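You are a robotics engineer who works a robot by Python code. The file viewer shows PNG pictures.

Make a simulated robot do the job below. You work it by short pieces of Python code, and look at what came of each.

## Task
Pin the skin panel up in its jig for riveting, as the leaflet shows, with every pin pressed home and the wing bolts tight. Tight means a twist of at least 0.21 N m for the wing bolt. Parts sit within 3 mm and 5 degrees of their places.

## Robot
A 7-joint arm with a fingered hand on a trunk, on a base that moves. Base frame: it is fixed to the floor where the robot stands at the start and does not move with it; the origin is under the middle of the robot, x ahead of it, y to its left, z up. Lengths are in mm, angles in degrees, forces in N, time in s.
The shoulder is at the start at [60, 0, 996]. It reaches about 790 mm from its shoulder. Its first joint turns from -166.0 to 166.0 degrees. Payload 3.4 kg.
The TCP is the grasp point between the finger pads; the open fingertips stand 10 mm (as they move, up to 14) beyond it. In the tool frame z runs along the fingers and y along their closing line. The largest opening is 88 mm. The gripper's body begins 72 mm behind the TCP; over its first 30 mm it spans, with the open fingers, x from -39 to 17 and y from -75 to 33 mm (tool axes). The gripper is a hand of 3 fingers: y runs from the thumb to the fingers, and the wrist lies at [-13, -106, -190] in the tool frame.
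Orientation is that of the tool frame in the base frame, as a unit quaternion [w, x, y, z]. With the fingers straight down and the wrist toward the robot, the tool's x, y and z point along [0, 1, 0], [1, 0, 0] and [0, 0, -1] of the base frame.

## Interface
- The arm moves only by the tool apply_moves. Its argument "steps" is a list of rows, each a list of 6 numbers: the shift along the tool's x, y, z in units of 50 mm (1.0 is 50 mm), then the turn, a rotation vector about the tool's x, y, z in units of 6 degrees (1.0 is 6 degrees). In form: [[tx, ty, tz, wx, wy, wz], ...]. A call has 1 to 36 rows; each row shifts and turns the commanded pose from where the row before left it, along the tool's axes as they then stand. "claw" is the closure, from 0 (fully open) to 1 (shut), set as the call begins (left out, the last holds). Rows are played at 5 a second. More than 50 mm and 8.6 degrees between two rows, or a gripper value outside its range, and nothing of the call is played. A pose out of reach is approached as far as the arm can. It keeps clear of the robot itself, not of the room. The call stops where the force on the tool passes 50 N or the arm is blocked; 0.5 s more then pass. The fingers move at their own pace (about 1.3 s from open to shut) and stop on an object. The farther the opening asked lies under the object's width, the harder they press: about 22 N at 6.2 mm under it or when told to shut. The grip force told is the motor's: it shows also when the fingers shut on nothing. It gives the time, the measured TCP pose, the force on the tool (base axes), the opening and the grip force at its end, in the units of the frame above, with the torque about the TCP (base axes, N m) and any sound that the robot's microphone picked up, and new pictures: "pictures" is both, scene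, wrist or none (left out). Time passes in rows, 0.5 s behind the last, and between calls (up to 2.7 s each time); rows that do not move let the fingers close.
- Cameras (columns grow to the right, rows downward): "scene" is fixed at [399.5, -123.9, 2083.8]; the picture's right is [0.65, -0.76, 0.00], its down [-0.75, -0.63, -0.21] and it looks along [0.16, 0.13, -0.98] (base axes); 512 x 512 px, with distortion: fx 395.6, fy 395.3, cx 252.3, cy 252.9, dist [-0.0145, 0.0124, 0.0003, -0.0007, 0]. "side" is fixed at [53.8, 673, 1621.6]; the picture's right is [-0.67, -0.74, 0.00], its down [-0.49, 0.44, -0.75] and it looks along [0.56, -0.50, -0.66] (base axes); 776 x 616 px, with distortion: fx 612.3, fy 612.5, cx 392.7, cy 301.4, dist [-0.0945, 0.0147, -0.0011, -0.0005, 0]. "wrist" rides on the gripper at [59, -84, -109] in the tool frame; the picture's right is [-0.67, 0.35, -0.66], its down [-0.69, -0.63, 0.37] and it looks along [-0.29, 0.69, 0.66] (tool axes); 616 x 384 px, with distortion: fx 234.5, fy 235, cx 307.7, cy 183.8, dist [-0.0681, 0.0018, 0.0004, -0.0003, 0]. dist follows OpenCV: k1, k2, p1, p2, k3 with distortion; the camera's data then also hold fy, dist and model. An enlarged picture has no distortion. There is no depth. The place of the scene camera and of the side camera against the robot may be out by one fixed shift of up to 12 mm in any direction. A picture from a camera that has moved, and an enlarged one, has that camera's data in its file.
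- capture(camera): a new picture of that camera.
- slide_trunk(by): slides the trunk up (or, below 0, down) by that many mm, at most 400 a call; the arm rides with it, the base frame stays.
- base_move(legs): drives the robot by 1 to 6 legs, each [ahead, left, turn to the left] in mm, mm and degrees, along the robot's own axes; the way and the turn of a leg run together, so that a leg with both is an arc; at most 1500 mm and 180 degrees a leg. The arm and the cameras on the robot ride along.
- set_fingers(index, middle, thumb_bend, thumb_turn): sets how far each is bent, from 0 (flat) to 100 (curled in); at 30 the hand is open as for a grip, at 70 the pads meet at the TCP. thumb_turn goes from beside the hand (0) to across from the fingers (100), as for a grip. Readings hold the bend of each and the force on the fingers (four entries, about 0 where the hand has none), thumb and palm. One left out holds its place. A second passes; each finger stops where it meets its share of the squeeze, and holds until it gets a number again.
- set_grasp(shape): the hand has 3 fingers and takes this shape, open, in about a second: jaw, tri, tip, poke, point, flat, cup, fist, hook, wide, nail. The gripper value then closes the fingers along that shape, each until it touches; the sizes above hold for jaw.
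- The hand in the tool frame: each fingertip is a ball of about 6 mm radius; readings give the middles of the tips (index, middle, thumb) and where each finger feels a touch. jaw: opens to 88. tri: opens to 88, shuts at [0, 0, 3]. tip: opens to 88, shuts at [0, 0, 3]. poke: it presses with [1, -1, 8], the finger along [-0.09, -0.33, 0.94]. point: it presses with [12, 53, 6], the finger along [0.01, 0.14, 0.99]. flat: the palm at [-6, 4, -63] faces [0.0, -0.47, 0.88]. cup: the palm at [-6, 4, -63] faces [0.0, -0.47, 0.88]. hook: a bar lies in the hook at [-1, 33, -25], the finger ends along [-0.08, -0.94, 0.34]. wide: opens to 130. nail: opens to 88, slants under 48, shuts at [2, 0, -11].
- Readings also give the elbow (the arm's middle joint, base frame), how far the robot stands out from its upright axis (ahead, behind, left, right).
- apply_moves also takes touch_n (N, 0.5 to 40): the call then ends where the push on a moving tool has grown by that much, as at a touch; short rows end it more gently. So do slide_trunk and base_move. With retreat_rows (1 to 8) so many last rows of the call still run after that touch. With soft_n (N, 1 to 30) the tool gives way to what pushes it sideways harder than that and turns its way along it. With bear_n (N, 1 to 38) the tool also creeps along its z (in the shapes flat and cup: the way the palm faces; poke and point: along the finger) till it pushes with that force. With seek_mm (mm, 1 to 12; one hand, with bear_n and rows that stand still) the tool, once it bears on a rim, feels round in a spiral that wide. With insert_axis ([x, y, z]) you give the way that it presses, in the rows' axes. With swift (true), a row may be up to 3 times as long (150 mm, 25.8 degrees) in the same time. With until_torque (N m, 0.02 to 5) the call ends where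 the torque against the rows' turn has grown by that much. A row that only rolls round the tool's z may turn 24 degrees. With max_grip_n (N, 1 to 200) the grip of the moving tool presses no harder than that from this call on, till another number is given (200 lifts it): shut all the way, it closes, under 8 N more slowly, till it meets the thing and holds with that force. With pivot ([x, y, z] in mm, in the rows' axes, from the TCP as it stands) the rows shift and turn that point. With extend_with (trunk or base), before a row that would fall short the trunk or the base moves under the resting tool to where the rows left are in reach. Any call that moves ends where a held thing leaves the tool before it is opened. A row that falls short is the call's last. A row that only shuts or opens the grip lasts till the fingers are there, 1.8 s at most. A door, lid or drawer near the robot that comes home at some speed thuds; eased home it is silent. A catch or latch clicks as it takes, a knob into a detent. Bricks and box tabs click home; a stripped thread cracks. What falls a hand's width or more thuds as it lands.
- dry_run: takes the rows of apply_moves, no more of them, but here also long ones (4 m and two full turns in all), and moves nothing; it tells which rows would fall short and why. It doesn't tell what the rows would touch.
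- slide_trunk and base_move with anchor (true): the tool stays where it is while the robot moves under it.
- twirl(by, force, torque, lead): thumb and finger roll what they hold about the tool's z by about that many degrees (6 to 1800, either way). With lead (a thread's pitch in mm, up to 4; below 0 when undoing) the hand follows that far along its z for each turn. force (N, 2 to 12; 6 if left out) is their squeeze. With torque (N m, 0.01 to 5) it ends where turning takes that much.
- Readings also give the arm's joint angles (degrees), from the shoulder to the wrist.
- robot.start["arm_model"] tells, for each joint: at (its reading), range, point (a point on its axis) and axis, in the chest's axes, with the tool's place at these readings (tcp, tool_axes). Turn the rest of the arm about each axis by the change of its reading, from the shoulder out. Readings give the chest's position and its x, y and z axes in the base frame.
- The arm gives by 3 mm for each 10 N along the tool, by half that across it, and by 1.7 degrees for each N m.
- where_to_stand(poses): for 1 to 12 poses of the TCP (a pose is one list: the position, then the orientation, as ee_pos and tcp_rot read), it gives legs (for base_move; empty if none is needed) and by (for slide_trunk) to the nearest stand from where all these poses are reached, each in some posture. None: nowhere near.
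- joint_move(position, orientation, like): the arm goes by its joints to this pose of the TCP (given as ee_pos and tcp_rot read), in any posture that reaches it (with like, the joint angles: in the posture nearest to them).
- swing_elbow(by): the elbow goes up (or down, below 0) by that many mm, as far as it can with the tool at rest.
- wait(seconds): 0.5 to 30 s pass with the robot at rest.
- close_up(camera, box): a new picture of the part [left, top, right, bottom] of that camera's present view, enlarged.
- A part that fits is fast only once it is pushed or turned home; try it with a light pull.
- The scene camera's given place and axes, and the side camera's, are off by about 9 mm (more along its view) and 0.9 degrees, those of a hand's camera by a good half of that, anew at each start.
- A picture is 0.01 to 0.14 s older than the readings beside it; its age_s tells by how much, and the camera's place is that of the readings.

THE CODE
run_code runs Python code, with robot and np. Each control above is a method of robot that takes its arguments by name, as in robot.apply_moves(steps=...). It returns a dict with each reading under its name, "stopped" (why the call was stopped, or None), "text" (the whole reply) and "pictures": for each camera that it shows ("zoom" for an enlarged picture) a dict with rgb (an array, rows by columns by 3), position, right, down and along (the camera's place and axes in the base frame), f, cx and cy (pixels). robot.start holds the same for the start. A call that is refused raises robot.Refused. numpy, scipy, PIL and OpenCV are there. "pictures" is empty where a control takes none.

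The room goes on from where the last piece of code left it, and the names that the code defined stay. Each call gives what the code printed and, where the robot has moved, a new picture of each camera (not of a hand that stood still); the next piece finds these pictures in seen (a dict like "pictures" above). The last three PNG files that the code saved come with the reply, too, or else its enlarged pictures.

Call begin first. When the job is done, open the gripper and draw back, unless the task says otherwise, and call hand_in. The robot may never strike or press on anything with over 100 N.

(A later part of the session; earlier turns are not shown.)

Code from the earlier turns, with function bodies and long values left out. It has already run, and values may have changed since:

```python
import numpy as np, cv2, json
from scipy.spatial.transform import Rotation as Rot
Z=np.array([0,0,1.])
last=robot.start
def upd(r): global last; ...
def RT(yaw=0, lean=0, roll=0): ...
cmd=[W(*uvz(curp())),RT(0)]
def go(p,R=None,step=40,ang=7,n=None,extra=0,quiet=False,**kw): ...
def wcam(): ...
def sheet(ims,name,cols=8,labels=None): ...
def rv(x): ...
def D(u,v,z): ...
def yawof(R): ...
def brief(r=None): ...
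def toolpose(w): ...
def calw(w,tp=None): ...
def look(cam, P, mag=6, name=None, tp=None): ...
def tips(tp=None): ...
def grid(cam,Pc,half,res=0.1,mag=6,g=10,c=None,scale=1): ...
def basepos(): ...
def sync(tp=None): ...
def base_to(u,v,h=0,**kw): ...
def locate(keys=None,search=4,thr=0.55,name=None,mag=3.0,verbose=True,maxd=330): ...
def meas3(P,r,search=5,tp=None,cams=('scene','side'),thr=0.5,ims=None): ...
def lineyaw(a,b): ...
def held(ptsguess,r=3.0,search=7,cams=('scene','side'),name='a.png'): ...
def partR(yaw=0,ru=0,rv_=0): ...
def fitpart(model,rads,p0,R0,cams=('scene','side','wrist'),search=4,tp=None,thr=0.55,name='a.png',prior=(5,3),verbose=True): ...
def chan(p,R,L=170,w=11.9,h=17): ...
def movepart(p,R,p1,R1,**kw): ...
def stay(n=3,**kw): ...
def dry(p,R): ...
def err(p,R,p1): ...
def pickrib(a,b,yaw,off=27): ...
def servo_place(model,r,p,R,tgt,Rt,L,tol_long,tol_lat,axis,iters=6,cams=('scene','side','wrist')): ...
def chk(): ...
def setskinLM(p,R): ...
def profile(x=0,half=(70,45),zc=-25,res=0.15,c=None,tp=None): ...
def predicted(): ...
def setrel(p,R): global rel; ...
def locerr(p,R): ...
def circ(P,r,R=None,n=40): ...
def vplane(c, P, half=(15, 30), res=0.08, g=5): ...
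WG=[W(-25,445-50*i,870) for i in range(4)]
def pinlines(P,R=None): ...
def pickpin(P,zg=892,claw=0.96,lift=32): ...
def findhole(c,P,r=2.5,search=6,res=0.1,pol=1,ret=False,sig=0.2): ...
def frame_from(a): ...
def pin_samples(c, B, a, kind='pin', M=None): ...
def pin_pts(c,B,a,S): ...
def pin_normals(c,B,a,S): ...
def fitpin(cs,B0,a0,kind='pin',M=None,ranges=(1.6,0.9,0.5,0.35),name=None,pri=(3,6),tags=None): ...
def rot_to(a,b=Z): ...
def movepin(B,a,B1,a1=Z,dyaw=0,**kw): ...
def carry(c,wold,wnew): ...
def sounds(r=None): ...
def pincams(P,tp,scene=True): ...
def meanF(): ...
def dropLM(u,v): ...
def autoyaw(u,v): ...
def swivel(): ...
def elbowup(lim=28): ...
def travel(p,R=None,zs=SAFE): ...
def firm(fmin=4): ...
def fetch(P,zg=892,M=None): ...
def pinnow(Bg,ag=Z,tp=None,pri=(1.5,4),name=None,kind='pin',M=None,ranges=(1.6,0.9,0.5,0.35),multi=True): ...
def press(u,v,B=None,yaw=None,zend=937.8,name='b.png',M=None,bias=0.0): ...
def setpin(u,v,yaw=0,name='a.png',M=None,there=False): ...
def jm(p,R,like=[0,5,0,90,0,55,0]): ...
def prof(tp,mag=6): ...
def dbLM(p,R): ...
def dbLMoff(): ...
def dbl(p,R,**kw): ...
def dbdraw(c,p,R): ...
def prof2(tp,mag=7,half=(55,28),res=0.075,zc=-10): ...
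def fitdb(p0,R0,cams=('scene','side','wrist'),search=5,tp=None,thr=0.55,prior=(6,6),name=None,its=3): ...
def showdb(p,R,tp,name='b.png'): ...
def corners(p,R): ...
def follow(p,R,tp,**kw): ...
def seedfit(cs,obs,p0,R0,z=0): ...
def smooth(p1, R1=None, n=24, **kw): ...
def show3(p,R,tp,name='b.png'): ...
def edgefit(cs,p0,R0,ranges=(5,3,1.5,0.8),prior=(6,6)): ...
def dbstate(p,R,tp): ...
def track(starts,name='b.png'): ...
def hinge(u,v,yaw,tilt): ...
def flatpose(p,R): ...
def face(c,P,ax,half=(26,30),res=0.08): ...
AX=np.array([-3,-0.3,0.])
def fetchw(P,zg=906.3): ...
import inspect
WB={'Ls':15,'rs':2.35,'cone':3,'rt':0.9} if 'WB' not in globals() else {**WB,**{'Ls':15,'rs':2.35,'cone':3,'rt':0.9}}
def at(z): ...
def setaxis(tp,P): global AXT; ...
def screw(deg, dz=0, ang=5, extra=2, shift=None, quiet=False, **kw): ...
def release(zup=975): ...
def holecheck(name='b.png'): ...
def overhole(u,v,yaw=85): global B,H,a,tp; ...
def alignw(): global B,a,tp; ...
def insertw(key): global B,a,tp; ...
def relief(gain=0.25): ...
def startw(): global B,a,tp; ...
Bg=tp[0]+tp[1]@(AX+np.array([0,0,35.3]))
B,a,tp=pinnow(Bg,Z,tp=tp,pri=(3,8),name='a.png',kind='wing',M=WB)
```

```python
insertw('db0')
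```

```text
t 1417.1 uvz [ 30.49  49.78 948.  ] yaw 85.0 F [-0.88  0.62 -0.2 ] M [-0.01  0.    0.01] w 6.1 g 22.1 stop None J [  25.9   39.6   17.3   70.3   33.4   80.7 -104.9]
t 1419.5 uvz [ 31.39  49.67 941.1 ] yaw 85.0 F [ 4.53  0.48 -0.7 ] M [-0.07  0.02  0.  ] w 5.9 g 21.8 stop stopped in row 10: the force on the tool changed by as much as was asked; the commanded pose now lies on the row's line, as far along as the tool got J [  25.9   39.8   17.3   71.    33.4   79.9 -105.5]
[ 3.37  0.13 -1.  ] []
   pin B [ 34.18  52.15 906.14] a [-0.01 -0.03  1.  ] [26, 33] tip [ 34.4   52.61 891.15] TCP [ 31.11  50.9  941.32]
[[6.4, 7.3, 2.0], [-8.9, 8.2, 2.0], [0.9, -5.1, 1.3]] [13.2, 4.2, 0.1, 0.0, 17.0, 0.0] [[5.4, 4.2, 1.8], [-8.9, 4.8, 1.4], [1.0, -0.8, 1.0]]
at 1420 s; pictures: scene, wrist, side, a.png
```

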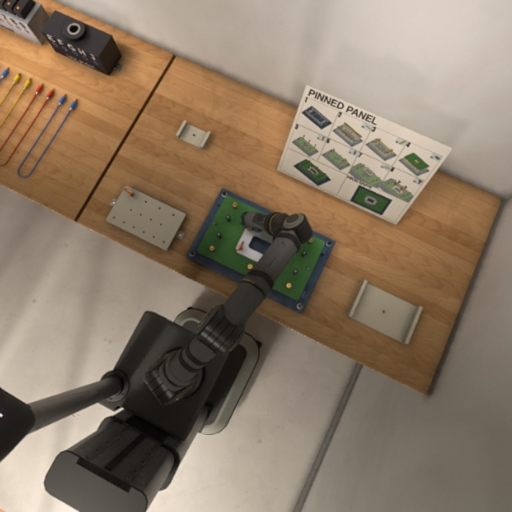

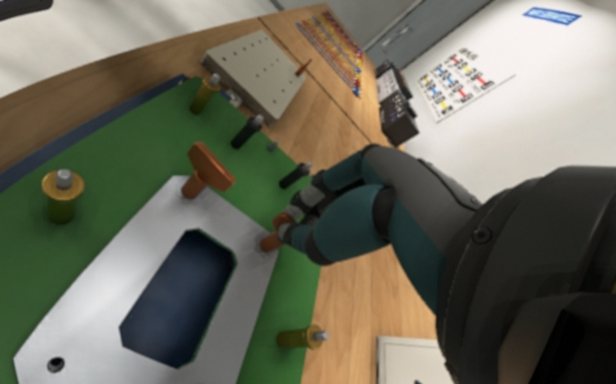

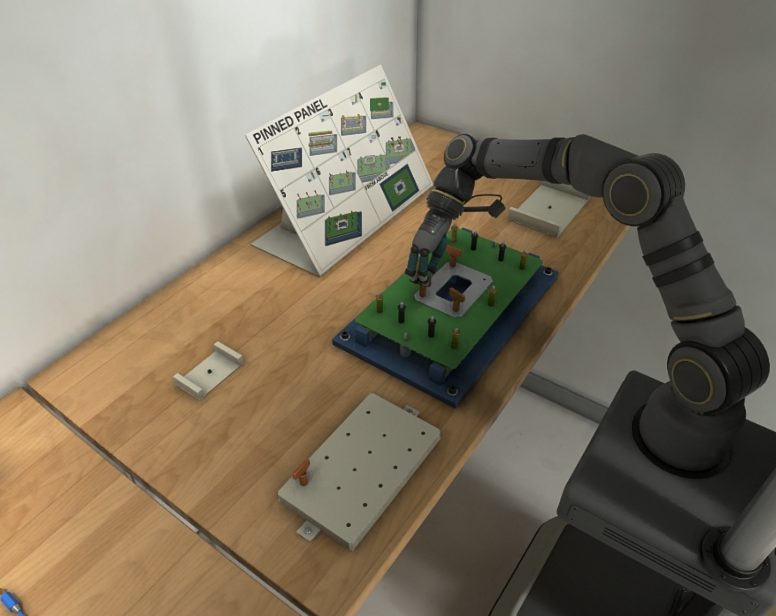

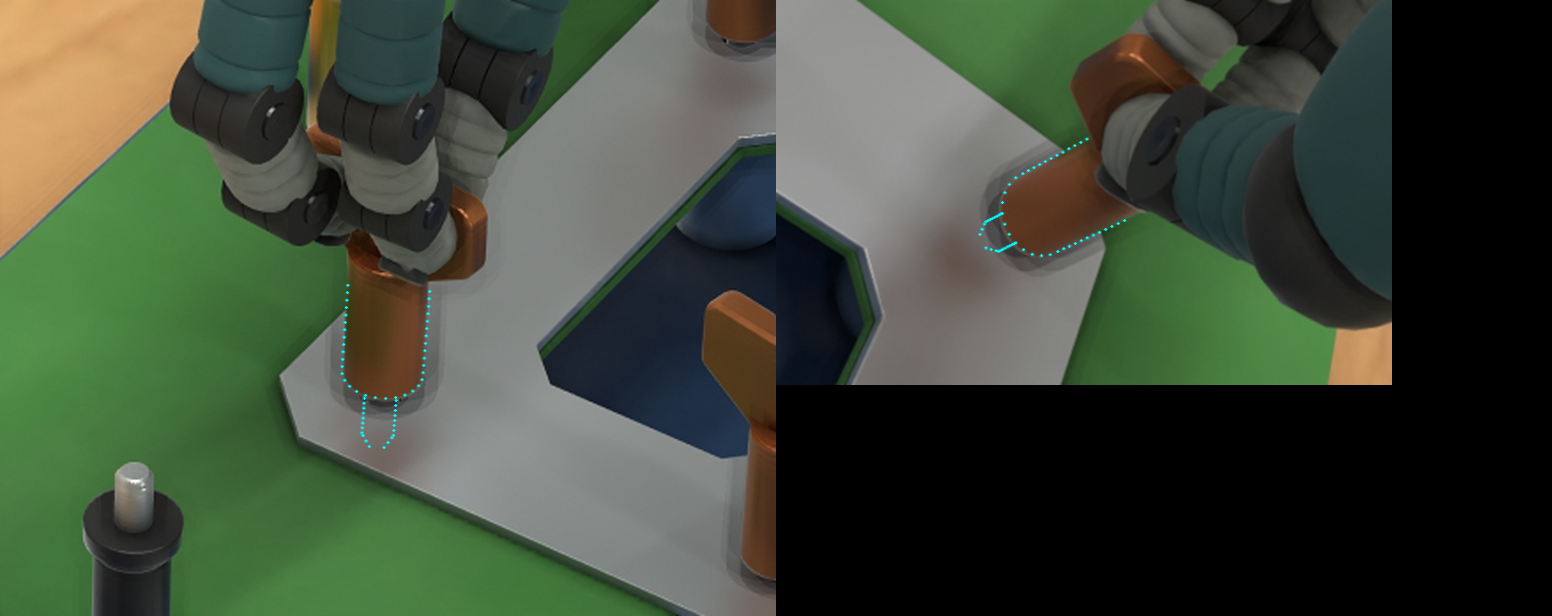

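```python
startw()
```

```text
axis in tool [-2.81  0.99  0.07]
[3.29 0.31 0.72]
t 1425.0 uvz [ 30.82  52.07 941.  ] yaw 40.3 F [-0.49  0.11 -2.  ] M [-0.03  0.06 -0.01] w 6.0 g 22.0 stop None J [ 26.4  17.9  15.1 103.3  48.8  42.1 -85.6]
   meanF [-0.4  -0.16 -1.58] [] ff [12.4, 5.1, 0.0, 0.0, 17.7, 0.0]
t 1428.7 uvz [ 32.76  55.1  942.1 ] yaw -4.8 F [ 0.98  2.85 -1.6 ] M [-0.01  0.04  0.05] w 6.2 g 22.1 stop None J [-12.7   7.6 -13.3 116.5  -3.9  12.1   8.7]
   meanF [ 0.4   2.06 -1.63] [] ff [12.6, 4.7, 0.0, 0.0, 16.9, 0.0]
t 1432.4 uvz [ 34.65  53.94 943.  ] yaw -50.2 F [ 1.45  2.23 -2.6 ] M [0.02 0.05 0.04] w 6.4 g 22.1 stop None J [-46.7  20.3 -37.9 104.4 -39.3  42.9  88.9]
   meanF [ 2.25  2.9  -2.68] [] ff [12.4, 4.9, 0.1, 0.0, 17.5, 0.0]
t 1436.1 uvz [ 38.66  53.1  942.8 ] yaw -95.1 F [ 0.26 -1.09 -1.1 ] M [-0.05  0.02  0.01] w 4.5 g 22.1 stop None J [-39.2  43.4 -37.4  71.8 -18.7  81.7 107.6]
   meanF [ 0.52 -0.37 -0.7 ] [] ff [11.6, 5.9, 0.0, 0.0, 16.9, 0.1]
pull 1.5 [-0.51 -2.22 -3.44] [ 38.69  53.2  943.1 ]
   pin B [ 34.15  51.43 905.54] a [0.01 0.01 1.  ] [28, 30] tip [ 33.98  51.26 890.54] TCP [ 37.38  53.19 942.52]
at 1438 s; pictures: scene, wrist, side, a.png
```

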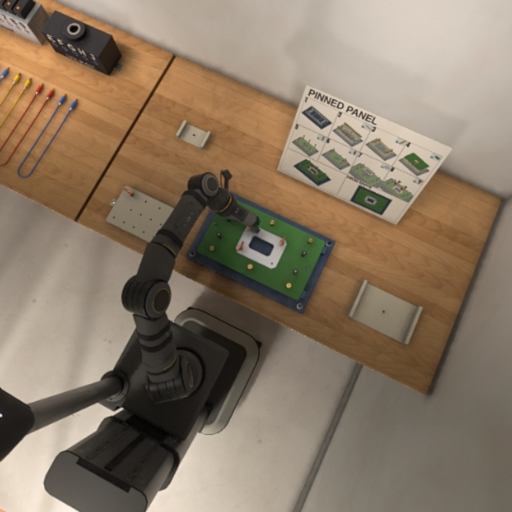

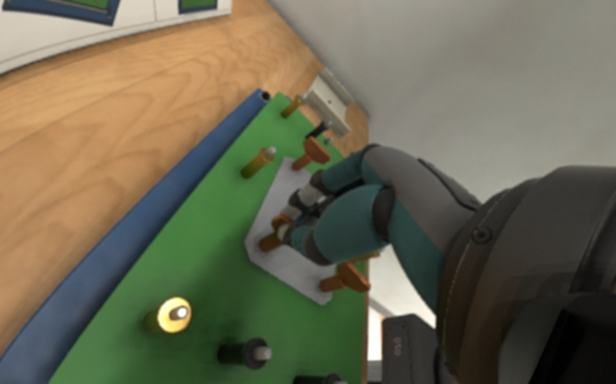

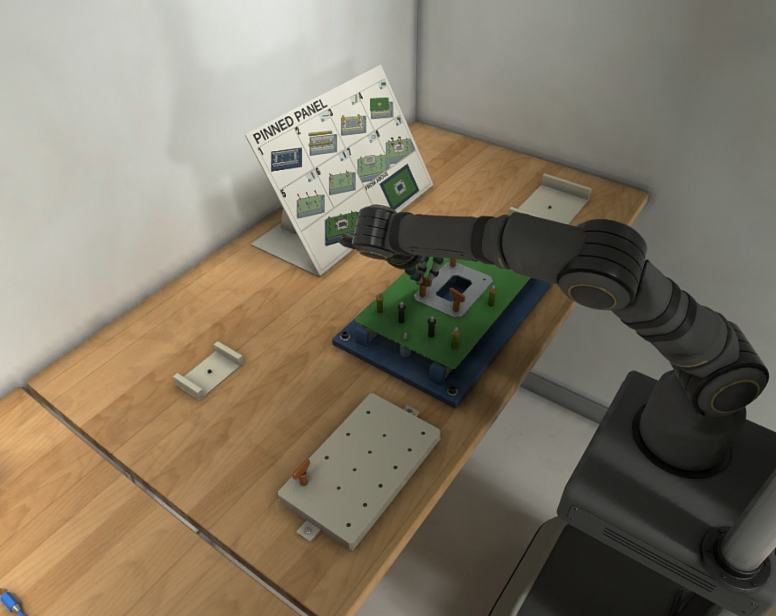

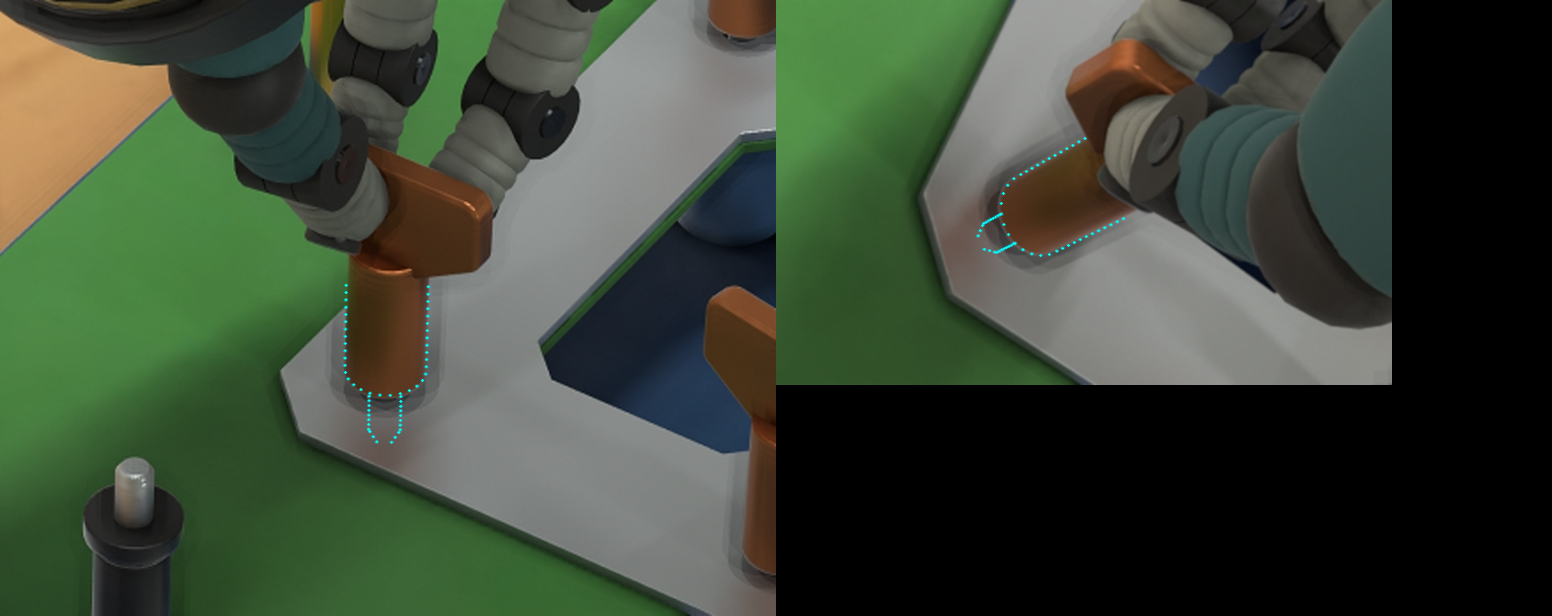

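```python
release()
go(np.array([cmd[0][0],cmd[0][1],1000]),RT(0),ang=6,extra=1)
print(swivel())
fetchw(WG[0])
holecheck()
tp=toolpose(wcam())
sheet([look('side',tp[0]+Z*-25,12)['rgb'],look('wrist',tp[0]+Z*-25,4.5,tp=tp)['rgb']],'a.png',2)
```

```text
t 1445.9 uvz [  36.7   54.8 1004.9] yaw -0.1 F [0.44 0.1  0.8 ] M [ 0.01 -0.   -0.01] w 20.7 g 0.1 stop None J [-19.9   7.7 -22.7 101.4   7.   34.5  -6.1]
2.5725788760105996
   rack fit [ 3.02 -2.59 -6.65] [14, 29] TCP [-25.09 449.31 935.44]
t 1457.7 uvz [-24.79 447.85 907.  ] yaw -0.3 F [-0.53 -0.08  0.2 ] M [-0.01 -0.02 -0.02] w 5.7 g 22.3 stop None J [-60.7  41.  -14.7  72.2 -25.6  46.2  66. ]
    [[4.9, 9.1, 3.0], [-9.0, 6.7, 2.9], [1.2, -4.1, 0.9]] [12.4, 6.3, 0.0, 0.0, 18.2, 0.1] [[5.3, 4.7, 2.6], [-9.3, 3.9, 1.8], [-0.2, -0.4, 1.3]]
   lifted [[5.2, 7.7, 1.8], [-8.9, 7.8, 1.7], [-0.1, -4.3, 0.8]] [12.3, 6.4, 0.0, 0.1, 18.7, 0.0] 5.7
db3 [-33.62 -52.24 901.92] d [0.05 0.23 0.  ] 0.98
at 1460 s; pictures: scene, wrist, side, c.png, b.png, a.png
```

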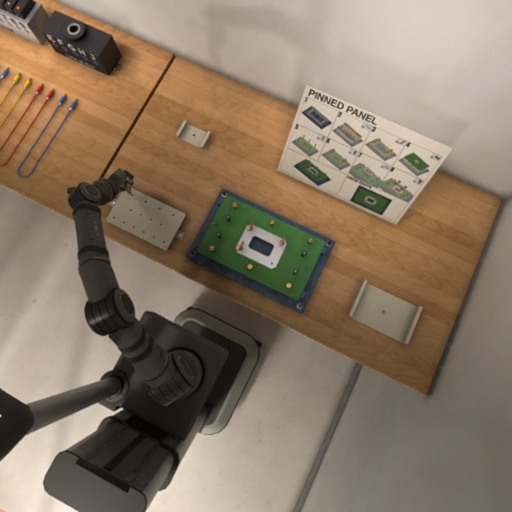

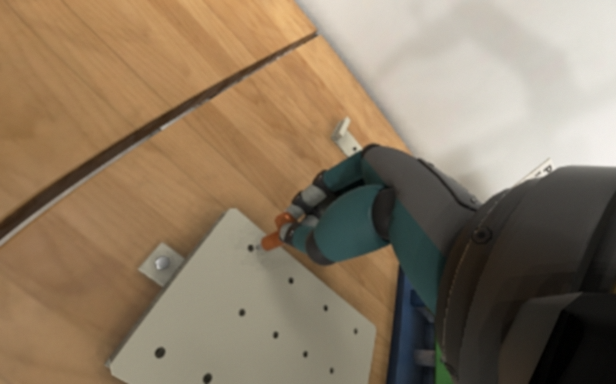

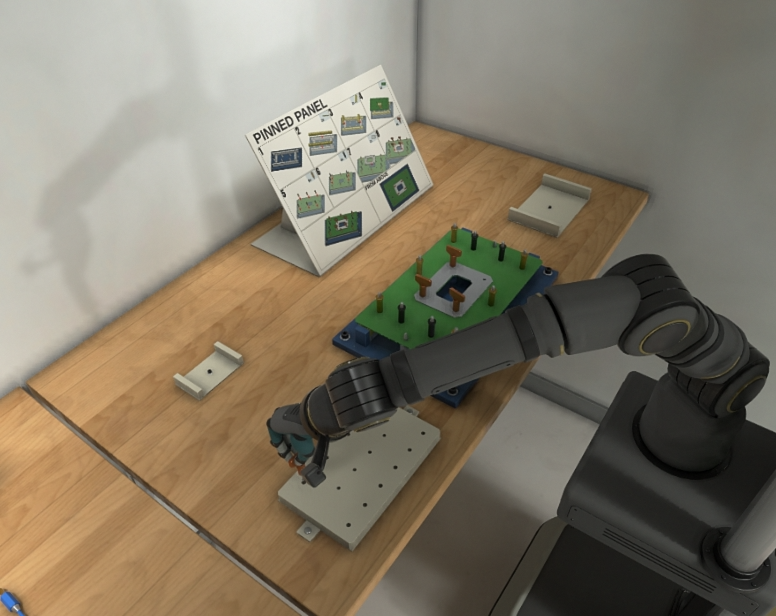

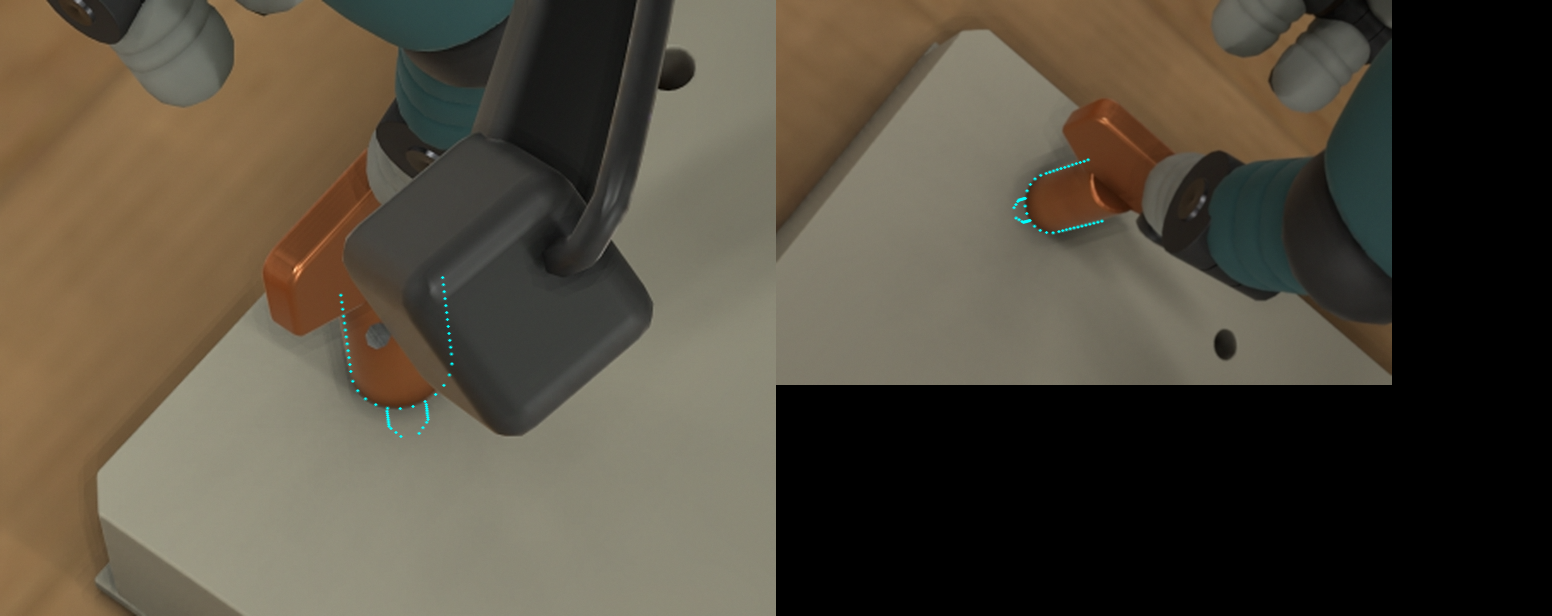

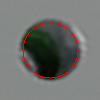

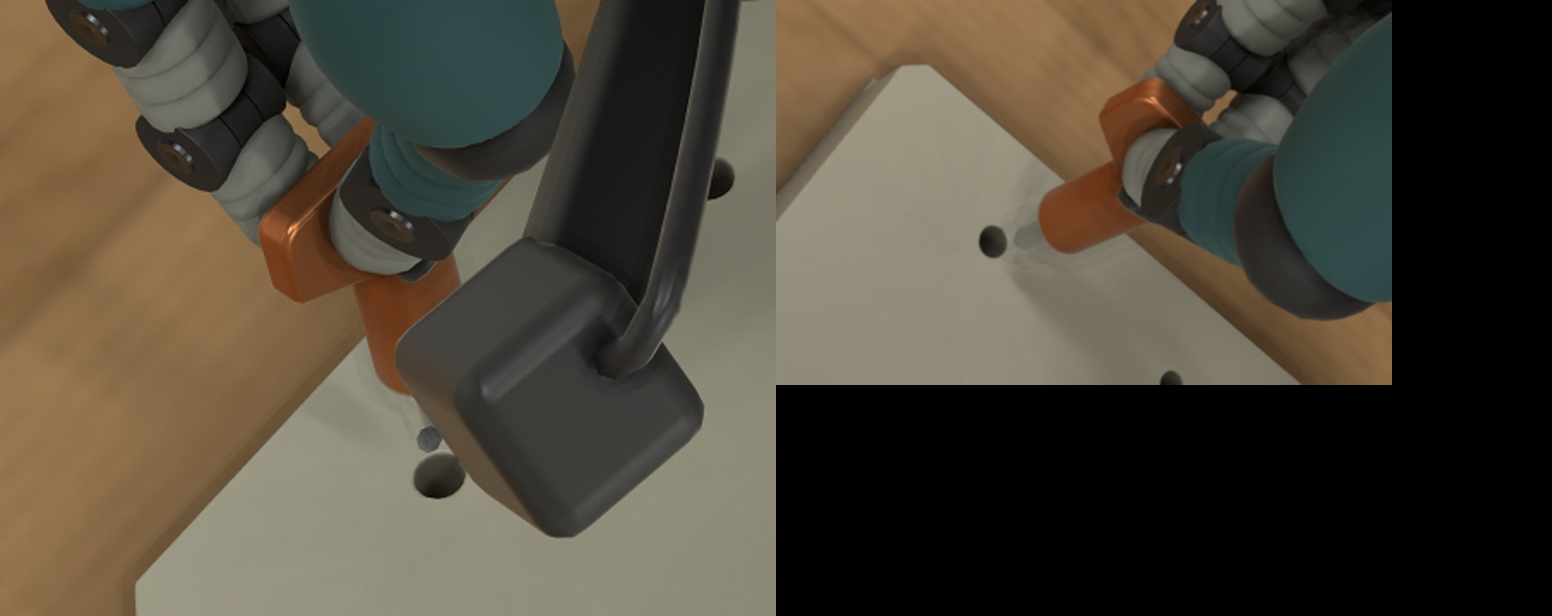

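```python
overhole(-33.95,-52.25)
print(last['fingertips'],last['finger forces'])
```

```text
swivel 28.32462322423824 [70.0, -30.0]
t 1471.6 uvz [-37.95 -50.94 959.2 ] yaw 84.9 F [ 0.2  -0.46 -1.2 ] M [0.   0.   0.02] w 5.4 g 21.9 stop None J [  -7.9   37.4  -50.8   81.3   57.1   99.8 -130.9]
locate n 1 uvz [-37.89 -50.55 960.08] yaw 84.88 corr [-0.1   0.34  0.11] [0.07 0.04 0.  ] maxres 0.0
   pin B [-34.76 -52.58 925.15] a [0.03 0.1  0.99] [47, 48] tip [-35.18 -54.04 910.22] TCP [-37.89 -50.55 960.08]
[[5.0, 6.6, 2.5], [-8.1, 8.4, 1.8], [-0.1, -4.3, 0.8]] [11.6, 6.4, 0.0, 0.0, 18.0, 0.1]
at 1472 s; pictures: scene, wrist, side, a.png
```

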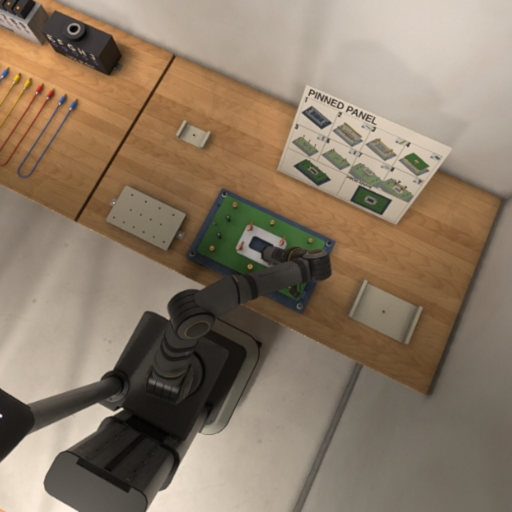

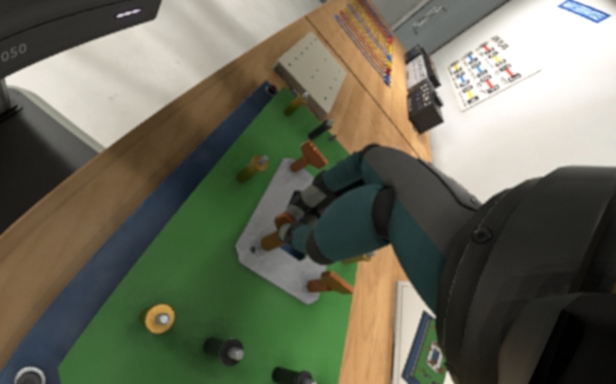

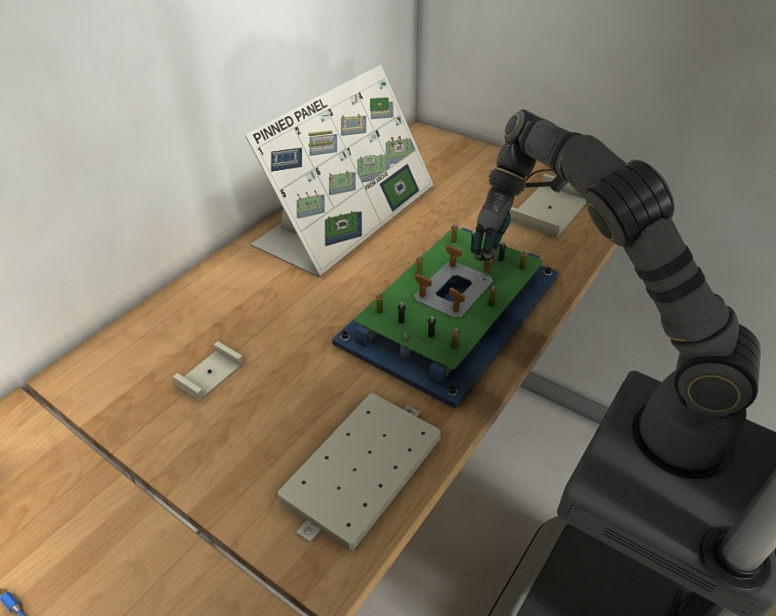

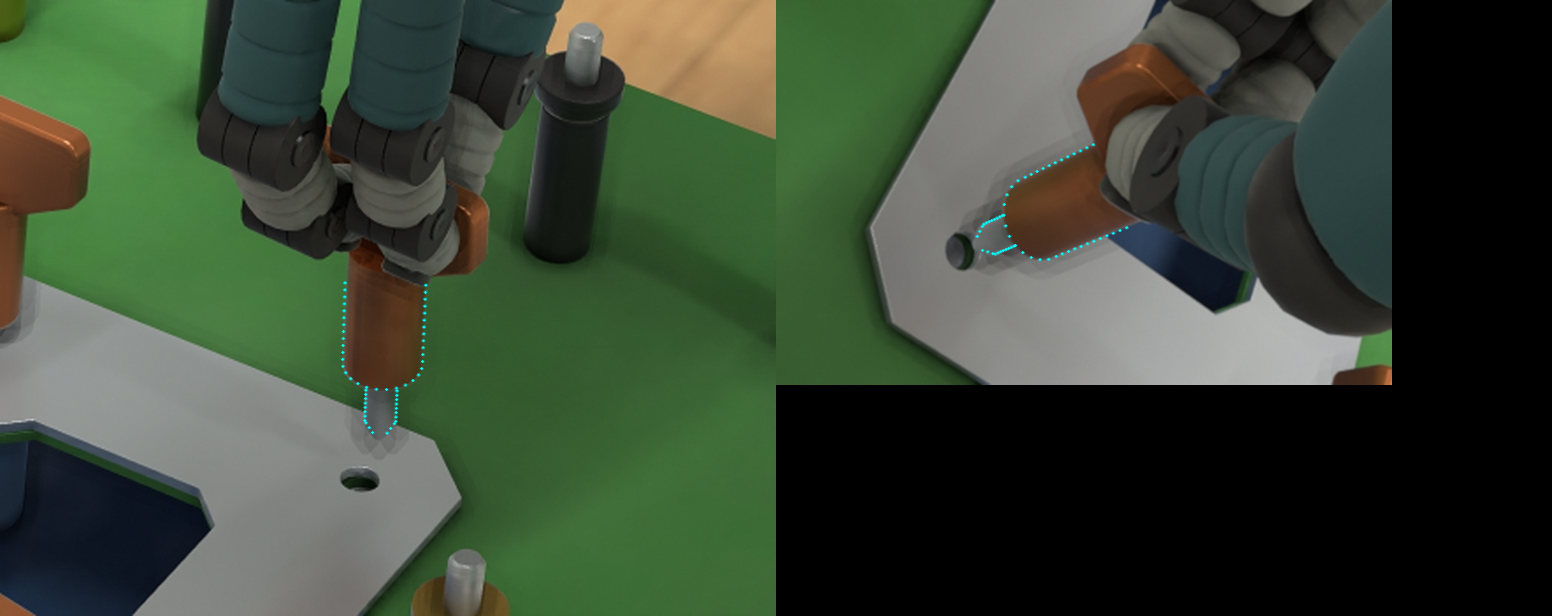

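```python
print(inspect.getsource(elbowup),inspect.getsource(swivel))
print(last['elbow'])
upd(robot.swing_elbow(by=40));brief();print(swivel(),last['elbow'],last["joints allow a turn about the tool's z of"],last['stopped'])
```

```text
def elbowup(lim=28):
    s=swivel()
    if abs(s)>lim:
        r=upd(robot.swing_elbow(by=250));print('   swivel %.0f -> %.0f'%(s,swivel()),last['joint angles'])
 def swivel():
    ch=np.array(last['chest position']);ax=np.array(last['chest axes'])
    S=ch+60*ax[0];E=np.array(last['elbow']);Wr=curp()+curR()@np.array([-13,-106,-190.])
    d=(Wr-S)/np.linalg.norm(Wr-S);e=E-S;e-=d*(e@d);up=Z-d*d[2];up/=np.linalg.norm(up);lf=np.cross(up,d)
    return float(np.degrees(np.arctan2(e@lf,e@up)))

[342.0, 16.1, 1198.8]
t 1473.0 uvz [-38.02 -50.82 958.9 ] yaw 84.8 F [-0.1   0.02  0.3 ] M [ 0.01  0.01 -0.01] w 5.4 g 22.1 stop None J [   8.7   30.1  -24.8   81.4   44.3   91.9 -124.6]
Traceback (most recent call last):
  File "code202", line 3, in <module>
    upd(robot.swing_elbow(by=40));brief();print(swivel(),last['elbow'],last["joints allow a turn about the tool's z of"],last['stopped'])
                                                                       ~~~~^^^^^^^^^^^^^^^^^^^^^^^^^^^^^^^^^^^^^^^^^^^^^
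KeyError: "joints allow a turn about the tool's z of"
at 1473 s; pictures: scene, wrist, side
```

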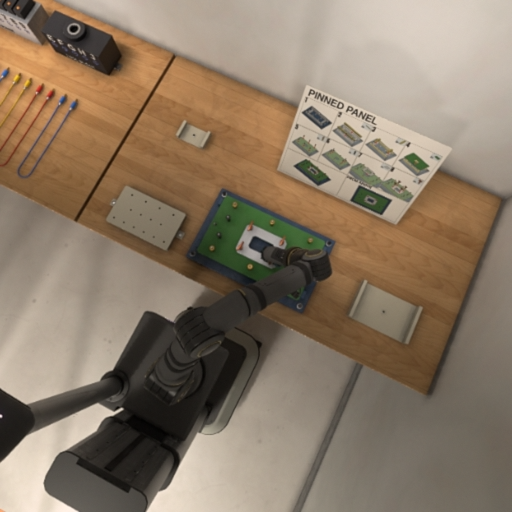

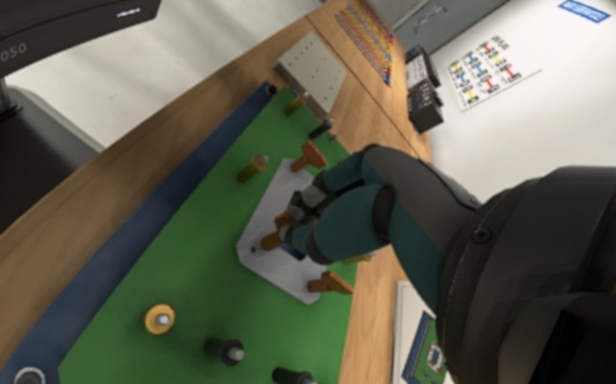

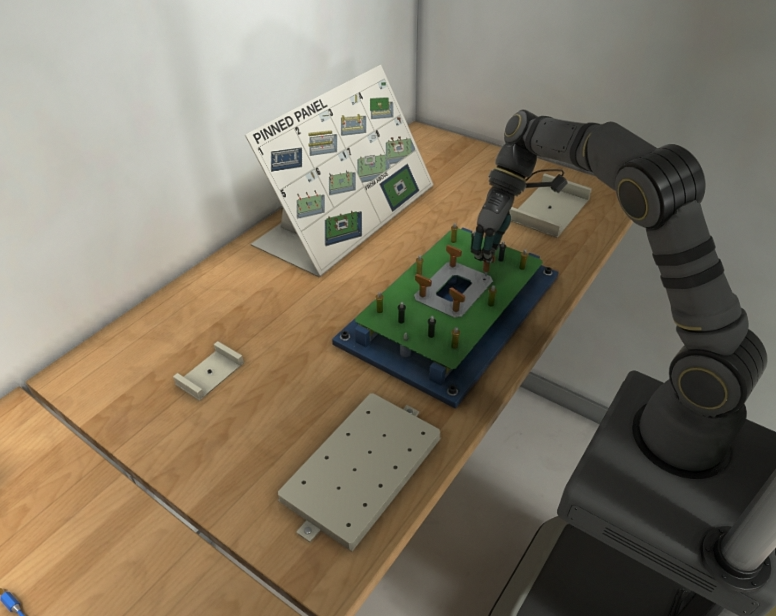

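```python
KEY="joints allow a turn about the tool's z of"
stay(2,quiet=True);print(swivel(),last.get(KEY))
tp=locate();sync(tp)
B,a,tp=pinnow(B,a,tp=tp,kind='wing',M=WB)
alignw()
print(last.get(KEY),swivel())
```

```text
12.396577431608039 [90.0, -50.0]
locate n 1 uvz [-37.96 -50.25 959.73] yaw 84.87 corr [-0.1   0.42  0.14] [0.09 0.04 0.01] maxres 0.1
   pin B [-34.89 -52.35 924.94] a [0.03 0.1  0.99] [40, 50] tip [-35.31 -53.85 910.02] TCP [-37.96 -50.25 959.73]
   pin B [-32.91 -53.19 921.45] a [-0.02  0.02  1.  ] [42, 49] tip [-32.57 -53.42 906.45] TCP [-37.56 -54.34 956.61]
   pin B [-34.21 -51.78 919.58] a [-0.   -0.01  1.  ] [38, 49] tip [-34.17 -51.7  904.58] TCP [-38.36 -53.9  955.45]
[90.0, -50.0] 12.82272308684444
at 1476 s; pictures: scene, wrist, side, a.png
```

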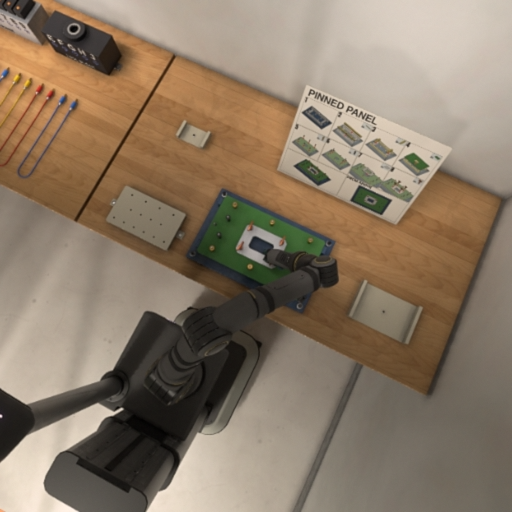

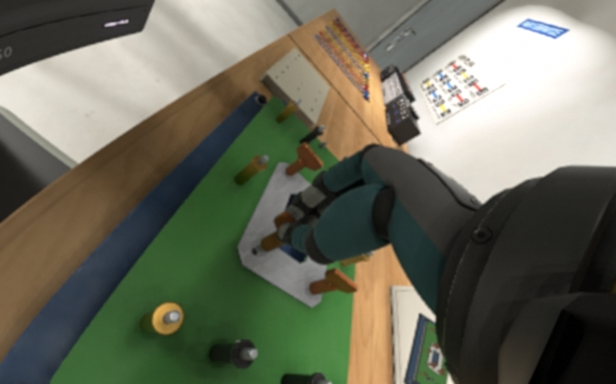

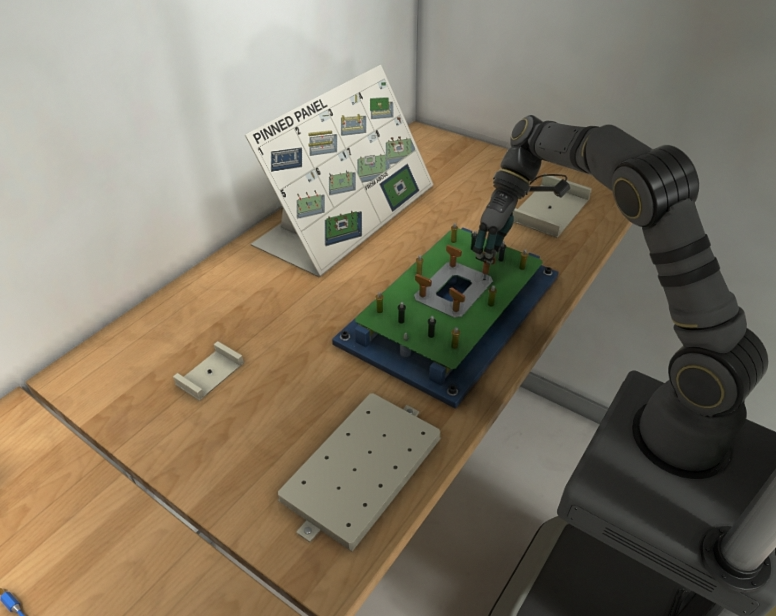

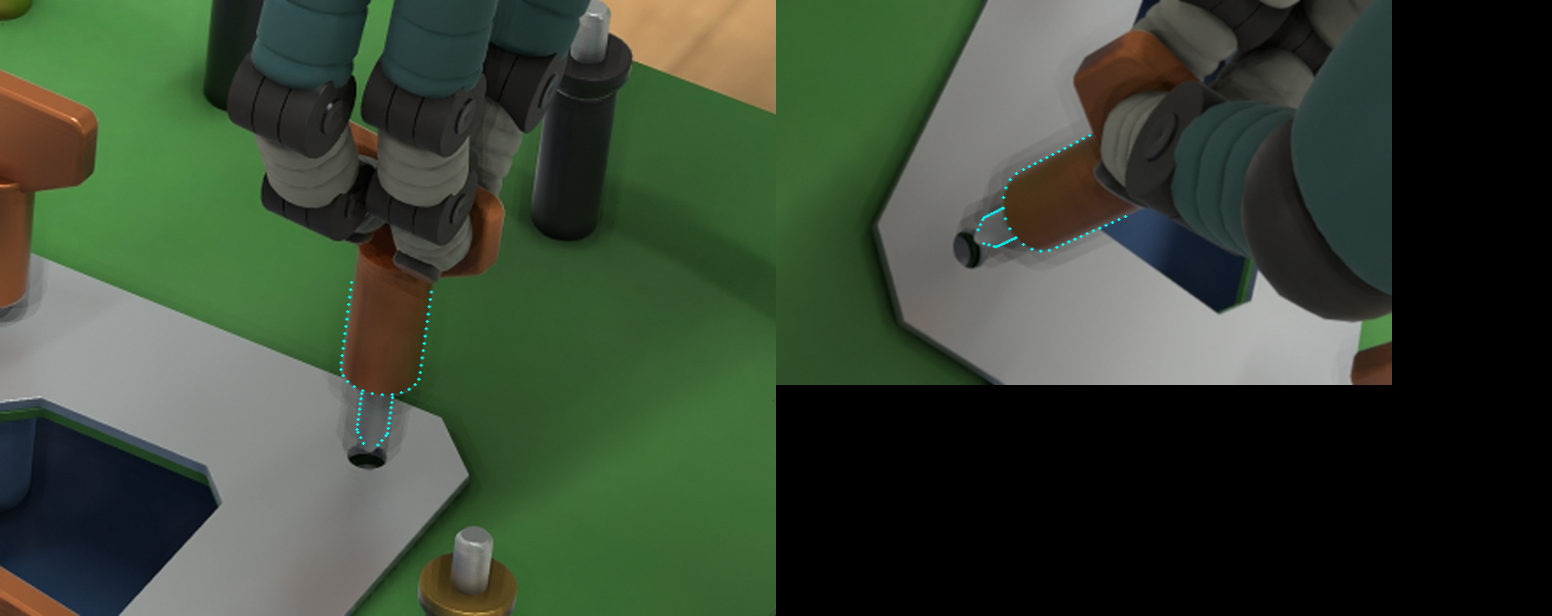

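```python
insertw('db3')
setaxis(tp,at(tp[0][2]))
def screwrows(deg,ang=5):
    p0,R0=cmd[0].copy(),cmd[1].copy();C=p0+R0@AXT
    n=max(1,int(np.ceil(abs(deg)/ang)));rows=[];p,R=p0,R0
    for i in range(1,n+1):
        dR=rv(-Z*np.radians(deg*i/n));p1=C+dR@(p0-C);R1=dR@R0
        rows.append(list(R.T@(p1-p)/50)+list(np.degrees(Rot.from_matrix(R.T@R1).as_rotvec())/6));p,R=p1,R1
    return rows
print(robot.dry_run(steps=screwrows(180))['text'])
print(last.get(KEY))
```

```text
t 1478.6 uvz [-38.18 -55.   946.5 ] yaw 84.8 F [ 0.62  0.47 -0.5 ] M [ 0.03 -0.01 -0.01] w 5.1 g 22.1 stop None J [  13.3   33.9  -23.    80.4   49.1   95.  -128.2]
t 1480.9 uvz [-37.45 -53.63 942.1 ] yaw 84.8 F [ 1.23  0.43 -1.2 ] M [-0.02 -0.01 -0.02] w 4.6 g 22.7 stop stopped in row 9: the force on the tool changed by as much as was asked; the commanded pose now lies on the row's line, as far along as the tool got J [  13.3   34.2  -22.8   80.9   49.1   94.3 -128.6]
[ 2.72  0.84 -1.04] []
   pin B [-34.14 -52.53 906.04] a [-0.    0.07  1.  ] [28, 23] tip [-34.1  -53.63 891.08] TCP [-37.3  -53.32 941.43]
[[7.3, 6.3, 3.4], [-7.3, 6.6, 1.8], [0.8, -3.5, 0.5]] [11.9, 6.7, 0.1, 0.0, 17.7, 0.1] [[8.1, 3.6, 2.2], [-7.9, 4.8, 1.4], [1.3, -1.5, 1.5]]
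   axis in tool [-3.24  1.36  0.15]
every row is in reach
fingertips at the last pose, as now bent (base frame): [[600.0, -34.0, 941.0], [584.0, -37.0, 942.0], [591.0, -24.0, 942.0]]
[90.0, -60.0]
at 1482 s; pictures: scene, wrist, side, a.png
```

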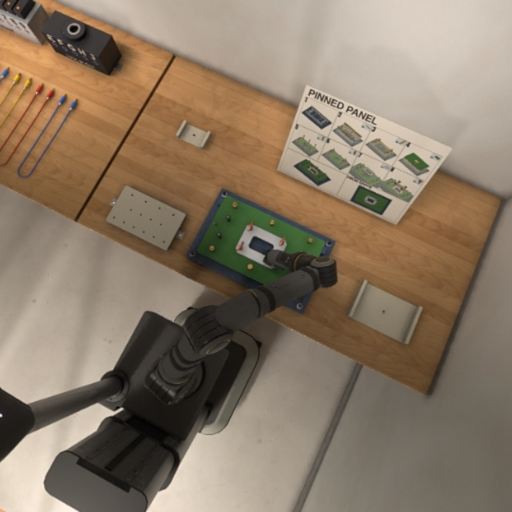

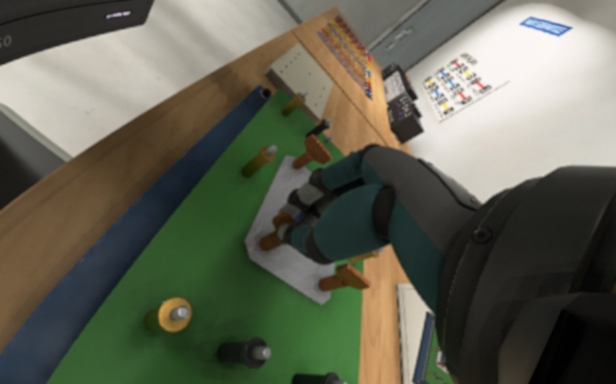

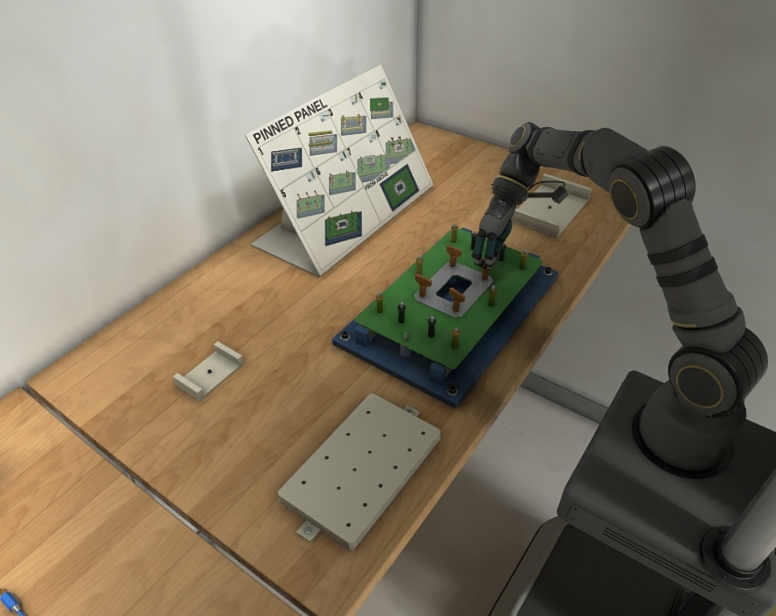

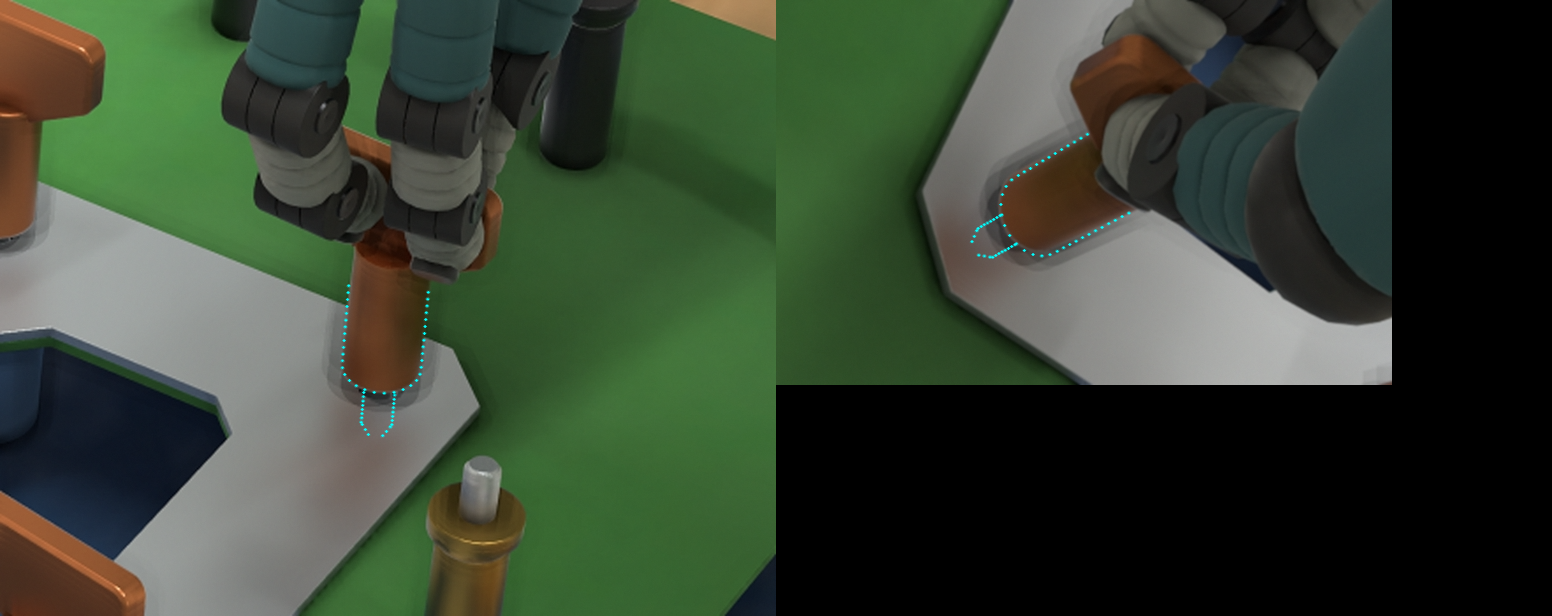

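```python
go(cmd[0]+D(0,0,-1.5)+relief(),n=2,extra=3,quiet=True);print(meanF())
for i in range(6):
    r=screw(30,-0.25,ang=2,extra=3,until_torque=0.15,shift=relief())
    if r['stopped'] or np.linalg.norm(meanF())>7: break
B,a,tp=pinnow(at(905.5),Z,tp=toolpose(wcam()),name='a.png',kind='wing',M=WB)
```

```text
[3.06 0.61 0.66]
t 1486.5 uvz [-36.45 -52.42 940.8 ] yaw 54.9 F [1.  1.2 1.1] M [0.04 0.02 0.03] w 4.1 g 21.8 stop None J [   9.7   20.9  -26.1  100.8   56.7   72.5 -113.9]
   meanF [1.   0.93 0.68] [] ff [13.3, 7.3, 0.1, 0.0, 18.9, 0.0]
t 1490.2 uvz [-37.19 -51.22 940.9 ] yaw 24.9 F [-0.26  4.58  0.6 ] M [0.04 0.03 0.06] w 5.2 g 22.0 stop None J [  3.5   7.1 -27.  117.8  59.9  45.1 -94.9]
   meanF [-0.71  4.16  0.67] [] ff [12.5, 6.7, 0.0, 0.0, 18.7, 0.0]
t 1493.9 uvz [-34.96 -49.18 940.5 ] yaw -5.1 F [-0.77  4.6   0.5 ] M [-0.04 -0.01  0.01] w 4.9 g 22.2 stop None J [ -1.8  -2.5 -21.3 127.7  39.2  15.8 -49. ]
   meanF [-0.    5.06  0.72] [] ff [11.7, 7.0, 0.0, 0.1, 19.1, 0.0]
t 1497.6 uvz [-33.24 -47.94 941.7 ] yaw -34.9 F [ 0.68  3.33 -0.9 ] M [-0.    0.03  0.03] w 5.0 g 21.7 stop None J [ 13.5  -2.    6.3 127.1 -51.5  22.9  70.4]
   meanF [ 1.13  3.83 -1.36] [] ff [11.2, 7.1, 0.0, 0.0, 18.9, 0.1]
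t 1501.3 uvz [-30.87 -48.8  941.2 ] yaw -65.2 F [-0.43  1.23 -2.1 ] M [-0.02  0.03 -0.02] w 5.4 g 22.1 stop None J [  8.    7.6  10.3 116.  -55.3  51.8 101.2]
   meanF [-0.1   1.23 -2.7 ] [] ff [10.2, 6.6, 0.0, 0.0, 18.0, 0.0]
t 1505.6 uvz [-30.55 -50.52 941.2 ] yaw -95.4 F [-0.19 -0.37 -2.7 ] M [0.01 0.01 0.05] w 5.3 g 21.9 stop None J [  3.6  20.6   9.   98.8 -47.3  76.4 118.5]
   meanF [-0.83 -0.97 -2.16] [] ff [6.1, 9.1, 0.1, 0.0, 15.1, 0.0]
   pin B [-34.06 -52.23 905.96] a [0.   0.03 1.  ] [30, 28] tip [-34.08 -52.67 890.96] TCP [-30.39 -49.58 940.87]
at 1506 s; pictures: scene, wrist, side, a.png
```

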